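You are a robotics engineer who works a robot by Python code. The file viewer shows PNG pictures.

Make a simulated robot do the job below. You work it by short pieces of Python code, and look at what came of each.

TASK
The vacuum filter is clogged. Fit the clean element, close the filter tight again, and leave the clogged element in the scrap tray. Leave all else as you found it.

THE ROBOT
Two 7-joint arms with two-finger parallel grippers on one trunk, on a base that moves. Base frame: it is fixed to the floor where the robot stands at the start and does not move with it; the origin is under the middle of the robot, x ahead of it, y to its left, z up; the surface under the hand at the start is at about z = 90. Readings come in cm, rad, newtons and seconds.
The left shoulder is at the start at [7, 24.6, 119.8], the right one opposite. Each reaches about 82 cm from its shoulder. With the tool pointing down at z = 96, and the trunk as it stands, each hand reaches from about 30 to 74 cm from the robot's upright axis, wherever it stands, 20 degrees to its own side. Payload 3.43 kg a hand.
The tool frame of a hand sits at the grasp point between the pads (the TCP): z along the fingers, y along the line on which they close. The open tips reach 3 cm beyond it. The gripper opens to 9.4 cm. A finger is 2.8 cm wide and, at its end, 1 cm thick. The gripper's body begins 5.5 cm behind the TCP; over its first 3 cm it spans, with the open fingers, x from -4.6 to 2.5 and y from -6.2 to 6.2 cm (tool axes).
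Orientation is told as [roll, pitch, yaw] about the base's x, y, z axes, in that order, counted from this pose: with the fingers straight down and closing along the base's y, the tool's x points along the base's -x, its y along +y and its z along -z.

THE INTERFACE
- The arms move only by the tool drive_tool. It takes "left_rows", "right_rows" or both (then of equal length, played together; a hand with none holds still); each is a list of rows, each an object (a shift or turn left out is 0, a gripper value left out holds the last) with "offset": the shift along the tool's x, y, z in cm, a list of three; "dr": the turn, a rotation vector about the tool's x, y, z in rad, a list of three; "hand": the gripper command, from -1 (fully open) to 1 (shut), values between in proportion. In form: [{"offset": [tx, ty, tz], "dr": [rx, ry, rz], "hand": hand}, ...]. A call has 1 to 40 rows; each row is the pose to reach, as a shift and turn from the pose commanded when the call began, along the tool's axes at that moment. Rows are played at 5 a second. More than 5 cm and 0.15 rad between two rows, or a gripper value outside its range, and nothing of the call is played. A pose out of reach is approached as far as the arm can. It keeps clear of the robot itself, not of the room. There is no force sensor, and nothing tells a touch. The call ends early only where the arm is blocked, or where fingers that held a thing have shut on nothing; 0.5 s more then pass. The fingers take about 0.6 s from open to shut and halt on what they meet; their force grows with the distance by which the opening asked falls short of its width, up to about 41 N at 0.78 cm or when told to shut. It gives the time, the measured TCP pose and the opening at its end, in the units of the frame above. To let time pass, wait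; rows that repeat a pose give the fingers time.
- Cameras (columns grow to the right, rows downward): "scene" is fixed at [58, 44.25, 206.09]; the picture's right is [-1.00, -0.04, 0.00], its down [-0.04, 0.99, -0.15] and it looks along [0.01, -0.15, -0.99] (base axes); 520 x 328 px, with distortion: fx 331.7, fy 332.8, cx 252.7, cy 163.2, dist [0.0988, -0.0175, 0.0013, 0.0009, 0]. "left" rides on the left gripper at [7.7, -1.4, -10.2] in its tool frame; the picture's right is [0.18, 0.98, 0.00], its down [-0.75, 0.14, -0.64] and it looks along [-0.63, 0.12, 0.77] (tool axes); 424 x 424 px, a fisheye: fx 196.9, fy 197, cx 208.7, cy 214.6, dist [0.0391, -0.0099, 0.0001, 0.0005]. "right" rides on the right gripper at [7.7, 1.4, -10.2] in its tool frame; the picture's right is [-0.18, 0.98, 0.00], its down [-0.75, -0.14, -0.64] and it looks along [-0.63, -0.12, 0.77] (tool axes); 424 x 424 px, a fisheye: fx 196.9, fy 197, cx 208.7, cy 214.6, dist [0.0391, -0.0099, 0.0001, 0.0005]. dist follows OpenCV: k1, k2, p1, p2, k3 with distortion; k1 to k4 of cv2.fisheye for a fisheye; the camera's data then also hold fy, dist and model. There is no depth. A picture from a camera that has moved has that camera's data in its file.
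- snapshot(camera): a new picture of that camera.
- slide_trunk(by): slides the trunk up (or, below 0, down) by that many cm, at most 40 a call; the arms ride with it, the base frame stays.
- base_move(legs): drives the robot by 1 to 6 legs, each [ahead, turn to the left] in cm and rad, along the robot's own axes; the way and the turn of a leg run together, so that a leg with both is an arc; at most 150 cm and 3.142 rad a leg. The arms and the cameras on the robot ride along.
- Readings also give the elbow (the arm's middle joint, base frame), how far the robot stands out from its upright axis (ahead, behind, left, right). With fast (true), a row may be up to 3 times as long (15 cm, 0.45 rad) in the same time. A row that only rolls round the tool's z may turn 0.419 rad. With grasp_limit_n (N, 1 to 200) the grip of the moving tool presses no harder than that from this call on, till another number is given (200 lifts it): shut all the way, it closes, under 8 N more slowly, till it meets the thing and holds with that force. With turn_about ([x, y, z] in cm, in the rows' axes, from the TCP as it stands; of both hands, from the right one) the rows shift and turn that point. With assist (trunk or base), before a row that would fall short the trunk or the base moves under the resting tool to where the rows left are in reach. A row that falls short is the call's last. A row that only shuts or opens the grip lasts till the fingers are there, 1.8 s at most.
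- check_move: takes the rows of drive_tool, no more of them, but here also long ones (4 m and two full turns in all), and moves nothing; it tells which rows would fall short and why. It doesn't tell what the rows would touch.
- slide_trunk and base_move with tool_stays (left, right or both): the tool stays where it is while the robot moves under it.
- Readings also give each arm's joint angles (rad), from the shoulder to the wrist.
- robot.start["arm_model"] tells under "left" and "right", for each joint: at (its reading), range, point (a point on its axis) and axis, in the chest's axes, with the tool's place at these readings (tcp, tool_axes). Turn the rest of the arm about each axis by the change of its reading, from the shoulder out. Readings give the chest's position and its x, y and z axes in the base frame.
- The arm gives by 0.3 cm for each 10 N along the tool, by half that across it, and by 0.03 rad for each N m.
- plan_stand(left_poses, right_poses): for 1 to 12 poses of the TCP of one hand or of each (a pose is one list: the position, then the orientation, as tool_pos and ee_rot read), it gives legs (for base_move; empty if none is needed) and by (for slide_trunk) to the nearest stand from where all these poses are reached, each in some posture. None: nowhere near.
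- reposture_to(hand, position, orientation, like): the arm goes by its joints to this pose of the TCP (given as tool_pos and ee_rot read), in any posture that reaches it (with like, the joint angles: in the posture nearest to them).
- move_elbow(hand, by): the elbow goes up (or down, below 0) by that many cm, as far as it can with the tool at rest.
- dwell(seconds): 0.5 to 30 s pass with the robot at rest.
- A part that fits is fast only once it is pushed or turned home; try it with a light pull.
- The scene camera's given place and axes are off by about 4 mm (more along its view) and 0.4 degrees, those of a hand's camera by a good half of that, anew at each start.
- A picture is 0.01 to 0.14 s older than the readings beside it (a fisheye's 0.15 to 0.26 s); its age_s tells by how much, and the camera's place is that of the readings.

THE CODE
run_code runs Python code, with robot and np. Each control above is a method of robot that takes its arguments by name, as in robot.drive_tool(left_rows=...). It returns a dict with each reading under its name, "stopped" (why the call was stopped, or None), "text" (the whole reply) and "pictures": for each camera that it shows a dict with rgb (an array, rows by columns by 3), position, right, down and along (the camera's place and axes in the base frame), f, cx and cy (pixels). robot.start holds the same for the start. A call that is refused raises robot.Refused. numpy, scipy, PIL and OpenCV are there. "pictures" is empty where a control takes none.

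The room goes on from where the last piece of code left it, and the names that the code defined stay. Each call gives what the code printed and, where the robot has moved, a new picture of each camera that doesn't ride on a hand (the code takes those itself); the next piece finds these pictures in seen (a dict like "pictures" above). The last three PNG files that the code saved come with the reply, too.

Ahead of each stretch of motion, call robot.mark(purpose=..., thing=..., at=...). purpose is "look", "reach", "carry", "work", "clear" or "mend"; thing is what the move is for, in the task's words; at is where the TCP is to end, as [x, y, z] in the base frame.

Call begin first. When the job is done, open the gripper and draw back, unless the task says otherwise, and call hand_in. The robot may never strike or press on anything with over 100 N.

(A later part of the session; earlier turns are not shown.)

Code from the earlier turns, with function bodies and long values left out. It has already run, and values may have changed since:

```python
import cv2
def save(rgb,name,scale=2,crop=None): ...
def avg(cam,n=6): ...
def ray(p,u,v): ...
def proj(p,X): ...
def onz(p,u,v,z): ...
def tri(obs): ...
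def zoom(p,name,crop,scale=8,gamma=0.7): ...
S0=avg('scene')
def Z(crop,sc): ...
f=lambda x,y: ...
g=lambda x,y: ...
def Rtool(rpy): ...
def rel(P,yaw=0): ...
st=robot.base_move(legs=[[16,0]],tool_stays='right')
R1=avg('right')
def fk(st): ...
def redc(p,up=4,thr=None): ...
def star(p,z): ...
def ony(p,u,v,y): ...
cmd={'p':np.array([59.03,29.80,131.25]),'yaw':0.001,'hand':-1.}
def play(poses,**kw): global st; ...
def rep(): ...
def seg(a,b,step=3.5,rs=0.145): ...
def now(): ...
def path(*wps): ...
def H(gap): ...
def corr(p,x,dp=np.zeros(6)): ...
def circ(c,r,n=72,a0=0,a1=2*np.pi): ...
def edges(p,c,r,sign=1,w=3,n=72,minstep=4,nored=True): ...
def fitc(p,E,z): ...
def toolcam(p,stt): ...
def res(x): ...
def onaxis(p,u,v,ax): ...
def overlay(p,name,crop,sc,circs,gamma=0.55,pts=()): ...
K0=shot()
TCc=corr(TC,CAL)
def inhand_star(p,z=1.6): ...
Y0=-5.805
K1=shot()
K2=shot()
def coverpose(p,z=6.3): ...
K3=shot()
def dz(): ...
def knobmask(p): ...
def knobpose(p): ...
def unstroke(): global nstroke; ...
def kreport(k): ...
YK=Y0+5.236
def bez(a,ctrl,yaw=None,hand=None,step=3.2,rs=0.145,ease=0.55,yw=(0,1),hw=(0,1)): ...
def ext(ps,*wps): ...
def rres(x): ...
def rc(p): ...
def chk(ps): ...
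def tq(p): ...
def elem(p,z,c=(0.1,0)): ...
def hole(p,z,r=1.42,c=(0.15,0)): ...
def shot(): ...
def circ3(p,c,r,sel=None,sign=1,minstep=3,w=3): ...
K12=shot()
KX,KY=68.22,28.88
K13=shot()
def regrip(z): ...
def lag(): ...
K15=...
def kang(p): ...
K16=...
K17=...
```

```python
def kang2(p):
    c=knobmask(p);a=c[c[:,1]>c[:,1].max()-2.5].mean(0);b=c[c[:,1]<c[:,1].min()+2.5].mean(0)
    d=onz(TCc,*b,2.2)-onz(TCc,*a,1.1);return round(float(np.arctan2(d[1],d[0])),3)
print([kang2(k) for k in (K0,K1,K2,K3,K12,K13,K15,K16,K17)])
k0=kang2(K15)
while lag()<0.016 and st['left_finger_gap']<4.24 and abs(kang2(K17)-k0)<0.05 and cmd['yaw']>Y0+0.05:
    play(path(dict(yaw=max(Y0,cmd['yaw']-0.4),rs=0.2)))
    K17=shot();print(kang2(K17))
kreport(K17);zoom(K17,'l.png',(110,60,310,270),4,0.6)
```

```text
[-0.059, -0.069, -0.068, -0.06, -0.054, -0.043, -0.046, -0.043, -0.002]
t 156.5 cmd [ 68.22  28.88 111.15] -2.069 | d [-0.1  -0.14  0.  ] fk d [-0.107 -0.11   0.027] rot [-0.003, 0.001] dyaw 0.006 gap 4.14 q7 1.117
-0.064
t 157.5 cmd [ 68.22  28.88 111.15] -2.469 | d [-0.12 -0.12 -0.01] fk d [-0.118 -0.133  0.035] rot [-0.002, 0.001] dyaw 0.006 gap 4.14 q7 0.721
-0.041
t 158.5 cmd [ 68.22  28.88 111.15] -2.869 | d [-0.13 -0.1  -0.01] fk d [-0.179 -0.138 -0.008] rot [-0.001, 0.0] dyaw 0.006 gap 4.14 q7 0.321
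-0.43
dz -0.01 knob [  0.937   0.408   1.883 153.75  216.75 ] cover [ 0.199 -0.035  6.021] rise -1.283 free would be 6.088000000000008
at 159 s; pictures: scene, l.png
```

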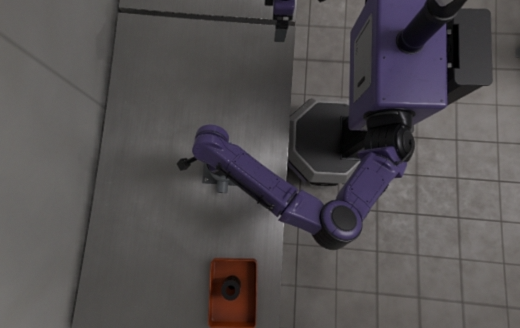

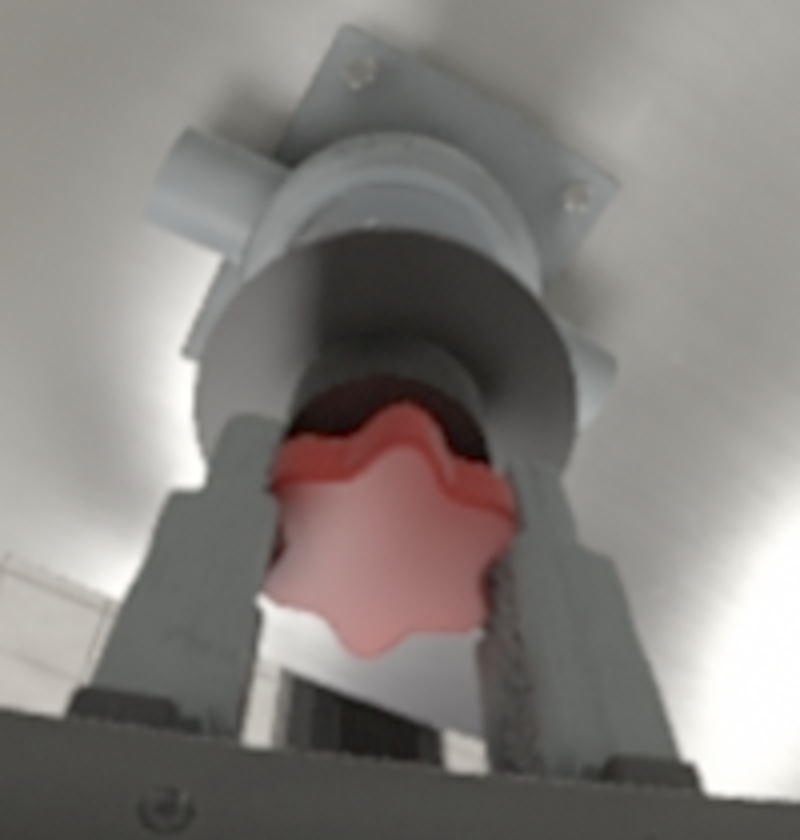

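```python
KS=[]
while lag()<0.016 and st['left_finger_gap']<4.2 and cmd['yaw']>Y0+0.05:
    play(path(dict(yaw=max(Y0,cmd['yaw']-0.35),rs=0.18)))
    K17=shot();KS.append(K17);print(kang2(K17))
kreport(K17);zoom(K17,'l.png',(110,60,310,270),4,0.6)
```

```text
t 159.6 cmd [ 68.22  28.88 111.15] -3.219 | d [-0.16 -0.05 -0.07] fk d [-0.18  -0.062 -0.056] rot [-0.002, 0.0] dyaw 0.006 gap 4.14 q7 -0.028
-0.985
t 160.5 cmd [ 68.22  28.88 111.15] -3.569 | d [-0.15 -0.03 -0.08] fk d [-0.168 -0.027  0.043] rot [-0.002, 0.0] dyaw 0.009 gap 4.14 q7 -0.375
-0.008
t 161.5 cmd [ 68.22  28.88 111.15] -3.919 | d [-0.14 -0.01 -0.08] fk d [-0.168  0.035 -0.009] rot [-0.001, 0.001] dyaw 0.003 gap 4.14 q7 -0.728
-0.046
t 162.5 cmd [ 68.22  28.88 111.15] -4.269 | d [-0.16 -0.03 -0.11] fk d [-0.117 -0.014  0.032] rot [-0.002, 0.0] dyaw 0.007 gap 4.14 q7 -1.077
-0.054
t 163.5 cmd [ 68.22  28.88 111.15] -4.619 | d [-0.14 -0.03 -0.12] fk d [-0.142 -0.039 -0.003] rot [-0.002, 0.001] dyaw 0.002 gap 4.14 q7 -1.428
-0.057
t 164.5 cmd [ 68.22  28.88 111.15] -4.969 | d [-0.11 -0.03 -0.12] fk d [-0.088  0.016  0.012] rot [-0.003, 0.0] dyaw 0.01 gap 4.14 q7 -1.77
-0.125
t 165.8 cmd [ 68.22  28.88 111.15] -5.319 | d [-0.05 -0.1  -0.15] fk d [-0.04   0.038  0.018] rot [0.001, 0.003] dyaw 0.017 gap 4.14 q7 -2.114
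-0.046
dz -0.07 knob [  0.012   0.091   2.383 159.75  222.583] cover [ 0.03  -0.009  6.073] rise -0.168 free would be 6.088000000000008
at 166 s; pictures: scene, l.png
```

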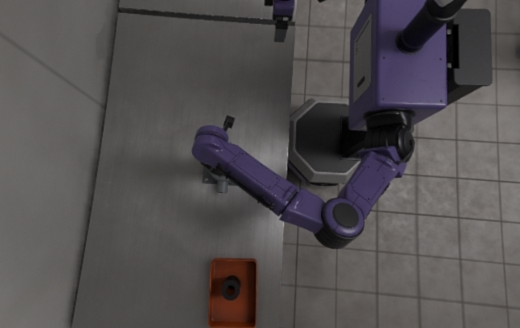

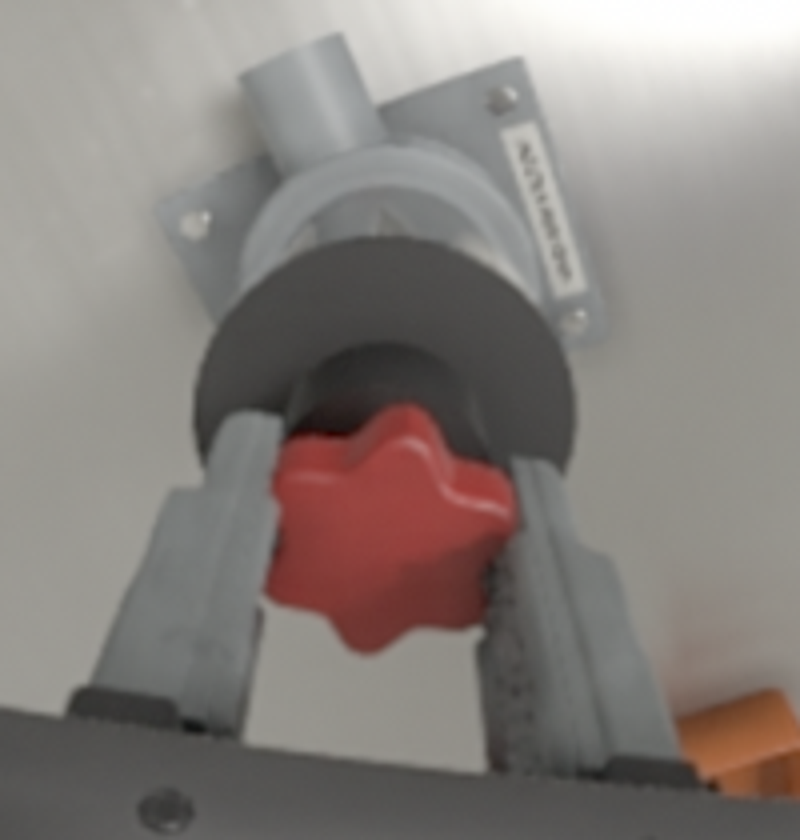

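```python
while lag()<0.032 and st['left_finger_gap']<4.22 and cmd['yaw']>Y0+0.01:
    play(path(dict(yaw=max(Y0,cmd['yaw']-0.125),rs=0.13)))
    K18=shot();print(kang2(K18))
kreport(K18);zoom(K18,'l.png',(110,60,310,270),4,0.6)
```

```text
t 166.5 cmd [ 68.22  28.88 111.15] -5.444 | d [-0.03 -0.1  -0.14] fk d [-0.058  0.02   0.041] rot [0.002, 0.004] dyaw 0.031 gap 4.14 q7 -2.229
-0.048
t 167.3 cmd [ 68.22  28.88 111.15] -5.569 | d [-0.02 -0.1  -0.14] fk d [-0.085  0.006 -0.05 ] rot [-0.001, 0.001] dyaw 0.039 gap 4.16 q7 -2.344
-0.056
dz -0.09 knob [  0.03    0.09    2.391 158.917 222.583] cover [0.047 0.008 6.03 ] rise -0.216 free would be 6.088000000000008
at 167 s; pictures: scene, l.png
```

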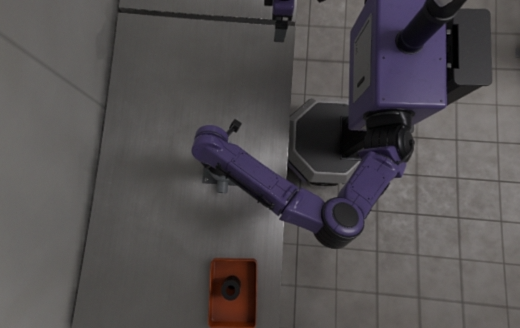

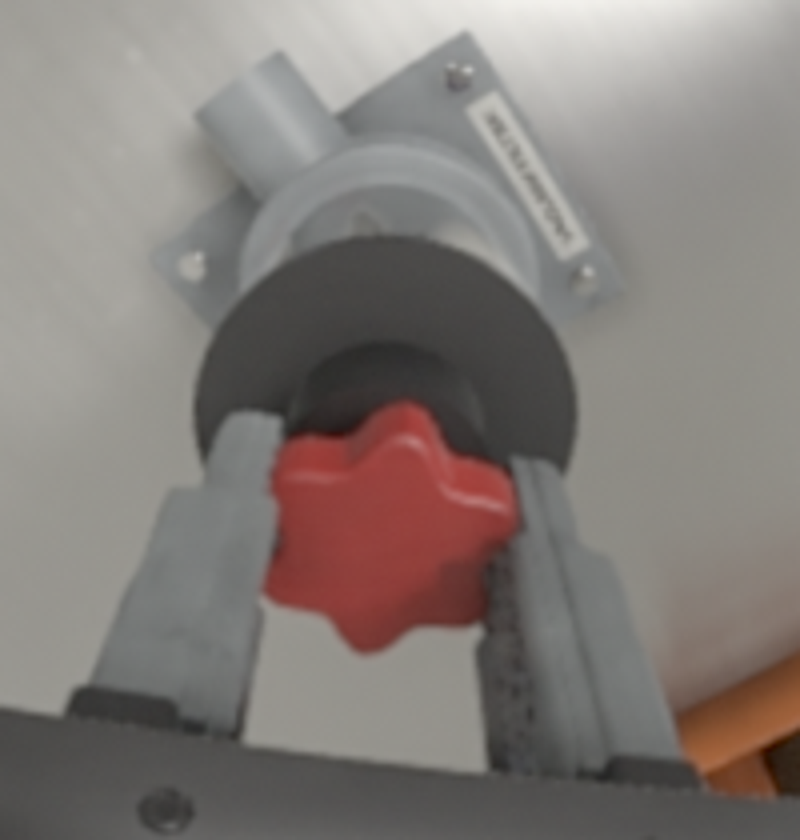

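```python
while lag()<0.052 and st['left_finger_gap']<4.22 and cmd['yaw']>Y0+0.01:
    play(path(dict(yaw=max(Y0,cmd['yaw']-0.118),rs=0.13)))
    K19=shot();print(kang2(K19))
kreport(K19);zoom(K19,'l.png',(110,60,310,270),4,0.6)
```

```text
t 168.0 cmd [ 68.22  28.88 111.15] -5.687 | d [ 0.   -0.1  -0.14] fk d [-0.047 -0.028  0.035] rot [0.003, 0.003] dyaw 0.045 gap 4.16 q7 -2.456
-0.064
t 168.8 cmd [ 68.22  28.88 111.15] -5.805 | d [ 0.01 -0.09 -0.02] fk d [ 0.008 -0.007  0.04 ] rot [0.003, 0.001] dyaw 0.056 gap 4.18 q7 -2.564
-0.07
dz 0.01 knob [  0.039   0.089   2.396 158.417 222.583] cover [0.06  0.027 6.031] rise -0.215 free would be 6.088000000000008
at 169 s; pictures: scene, l.png
```

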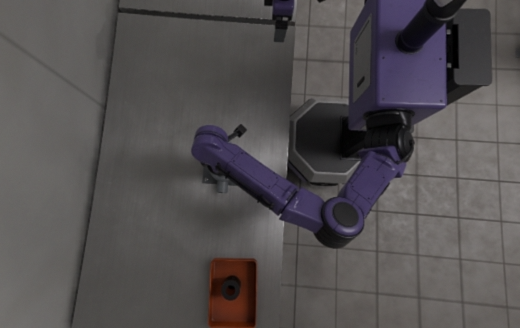

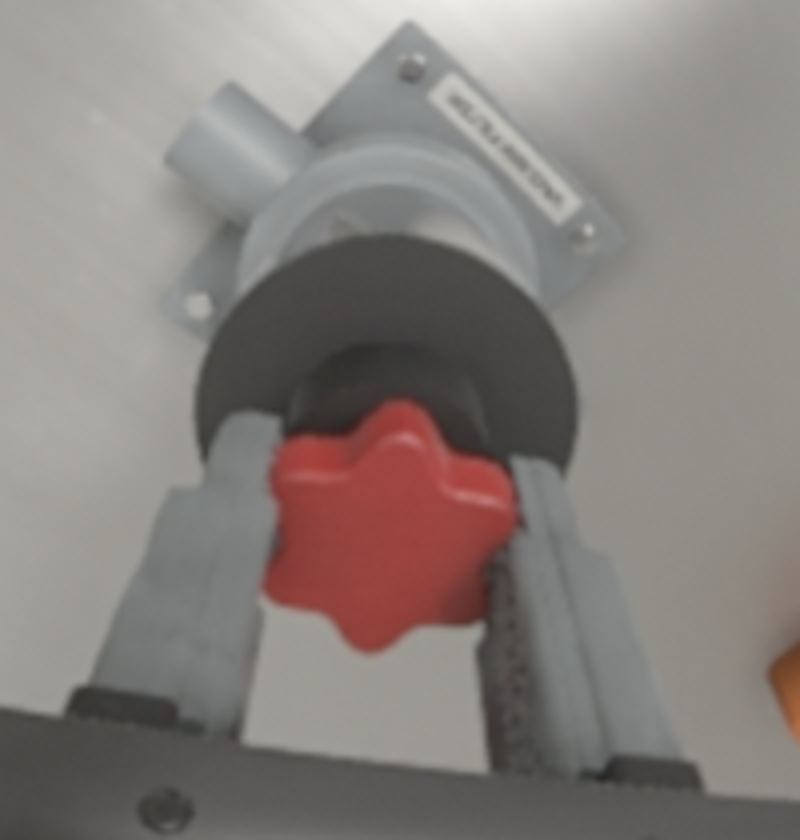

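```python
robot.mark(purpose='clear',thing='red knob of the vacuum filter',at=[57,33,124])
ps=path(dict(hand=H(6.0),yaw=Y0+0.055),dict(hand=H(8.0)),dict(p=[KX,KY,114.3],step=1.6,hand=-1))
ps=ps+bez(ps[-1],[[KX,KY,121],[57,33,124]],ease=0.4)
play(ps)
F=shot();zoom(F,'l.png',(0,0,424,424),2,0.7)
RF=avg('right',10);a=np.clip(np.hstack([R1['rgb'][120:215,320:415],RF['rgb'][120:215,320:415]])/255,0,1)**.6*255;save(a,'r.png',7)
SF=avg('scene');a=np.clip(np.hstack([S0['rgb'][60:328,160:300],SF['rgb'][60:328,160:300]])/255,0,1)**.6*255;save(a,'s.png',4)
```

```text
t 171.4 cmd [ 57.  33. 124.] -5.75 | d [ 0.15 -0.03 -0.12] fk d [ 0.099 -0.049  0.058] rot [-0.001, -0.002] dyaw -0.003 gap 9.36 q7 -2.827
at 171 s; pictures: scene, l.png, r.png, s.png
```

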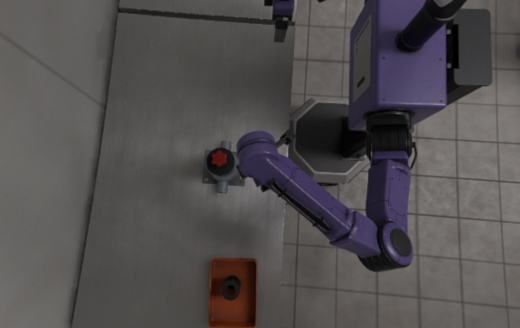

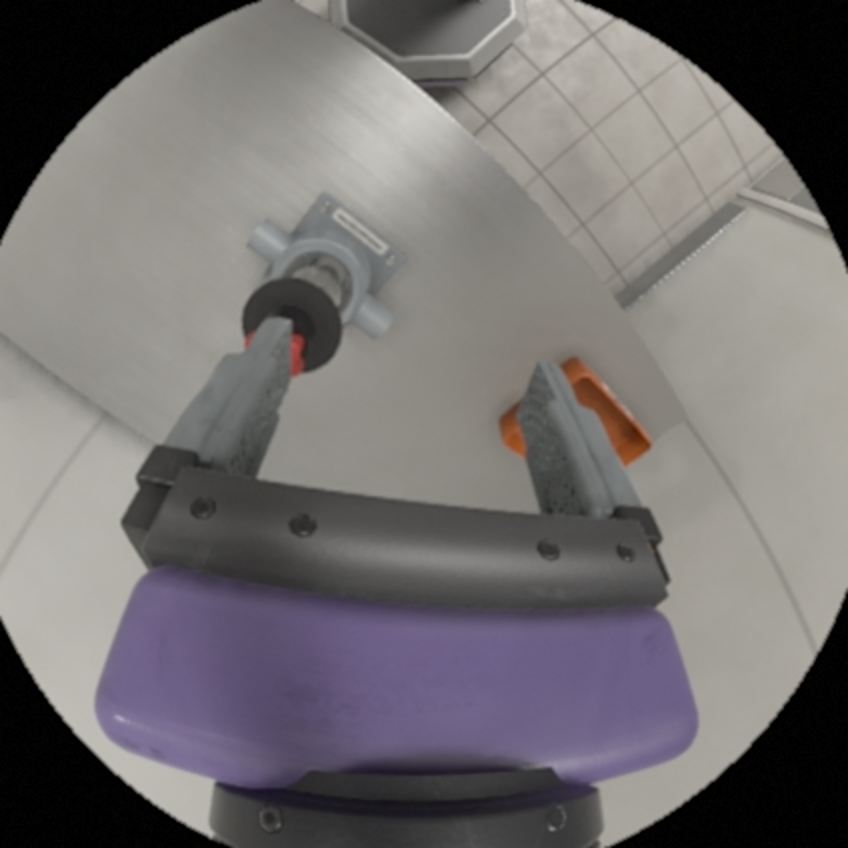

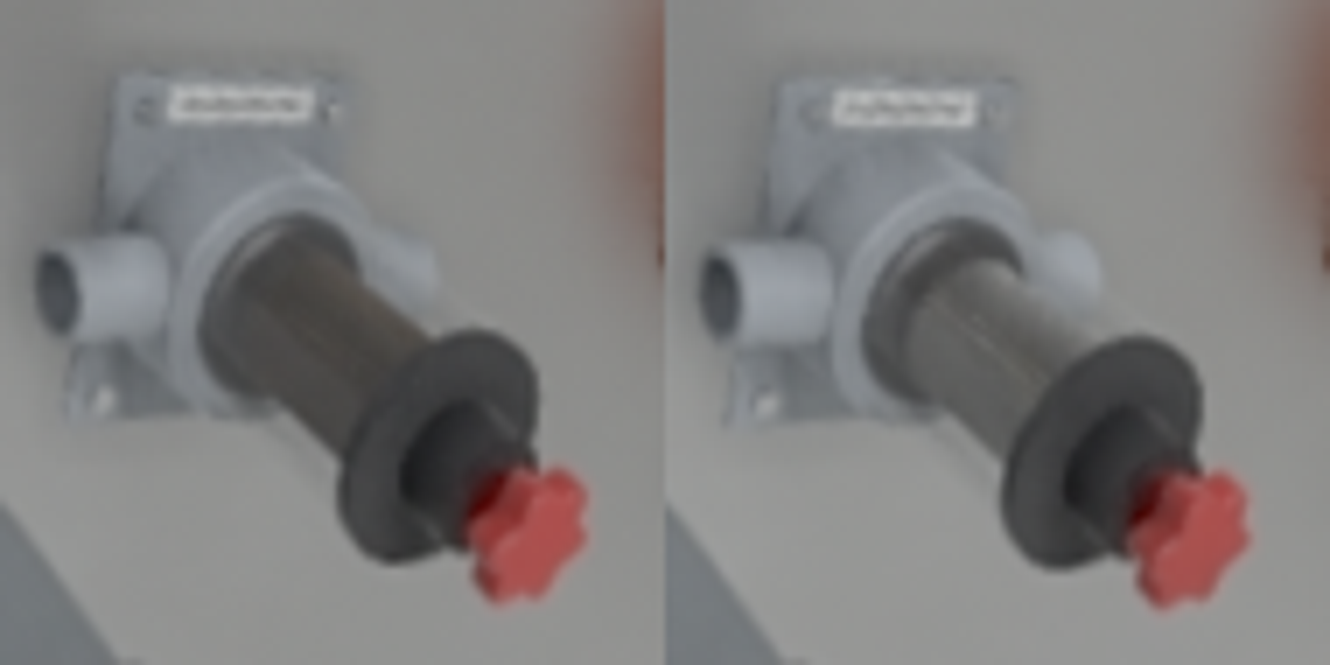

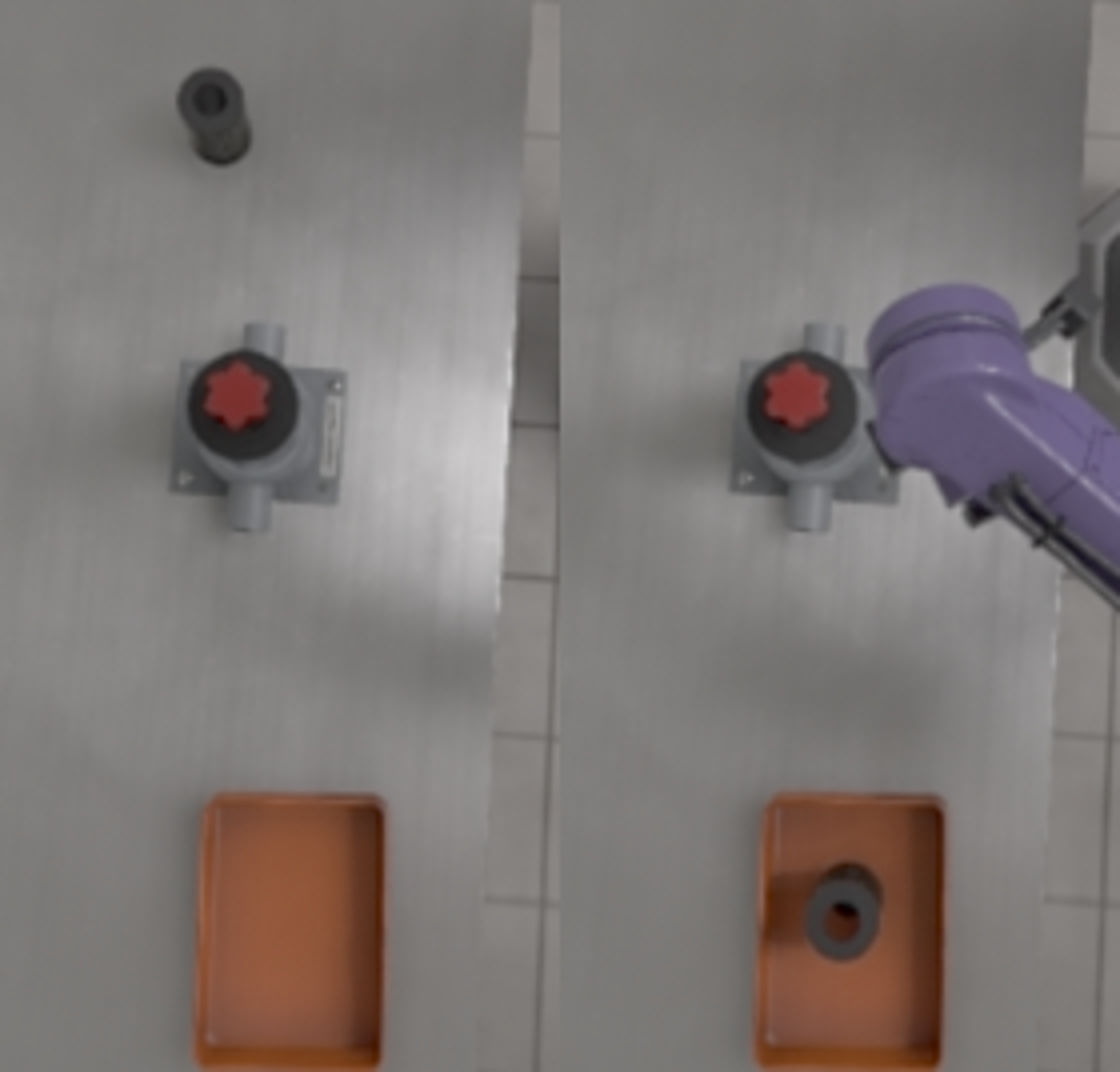

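Request:
hand_in()

```text
Handed in.
```

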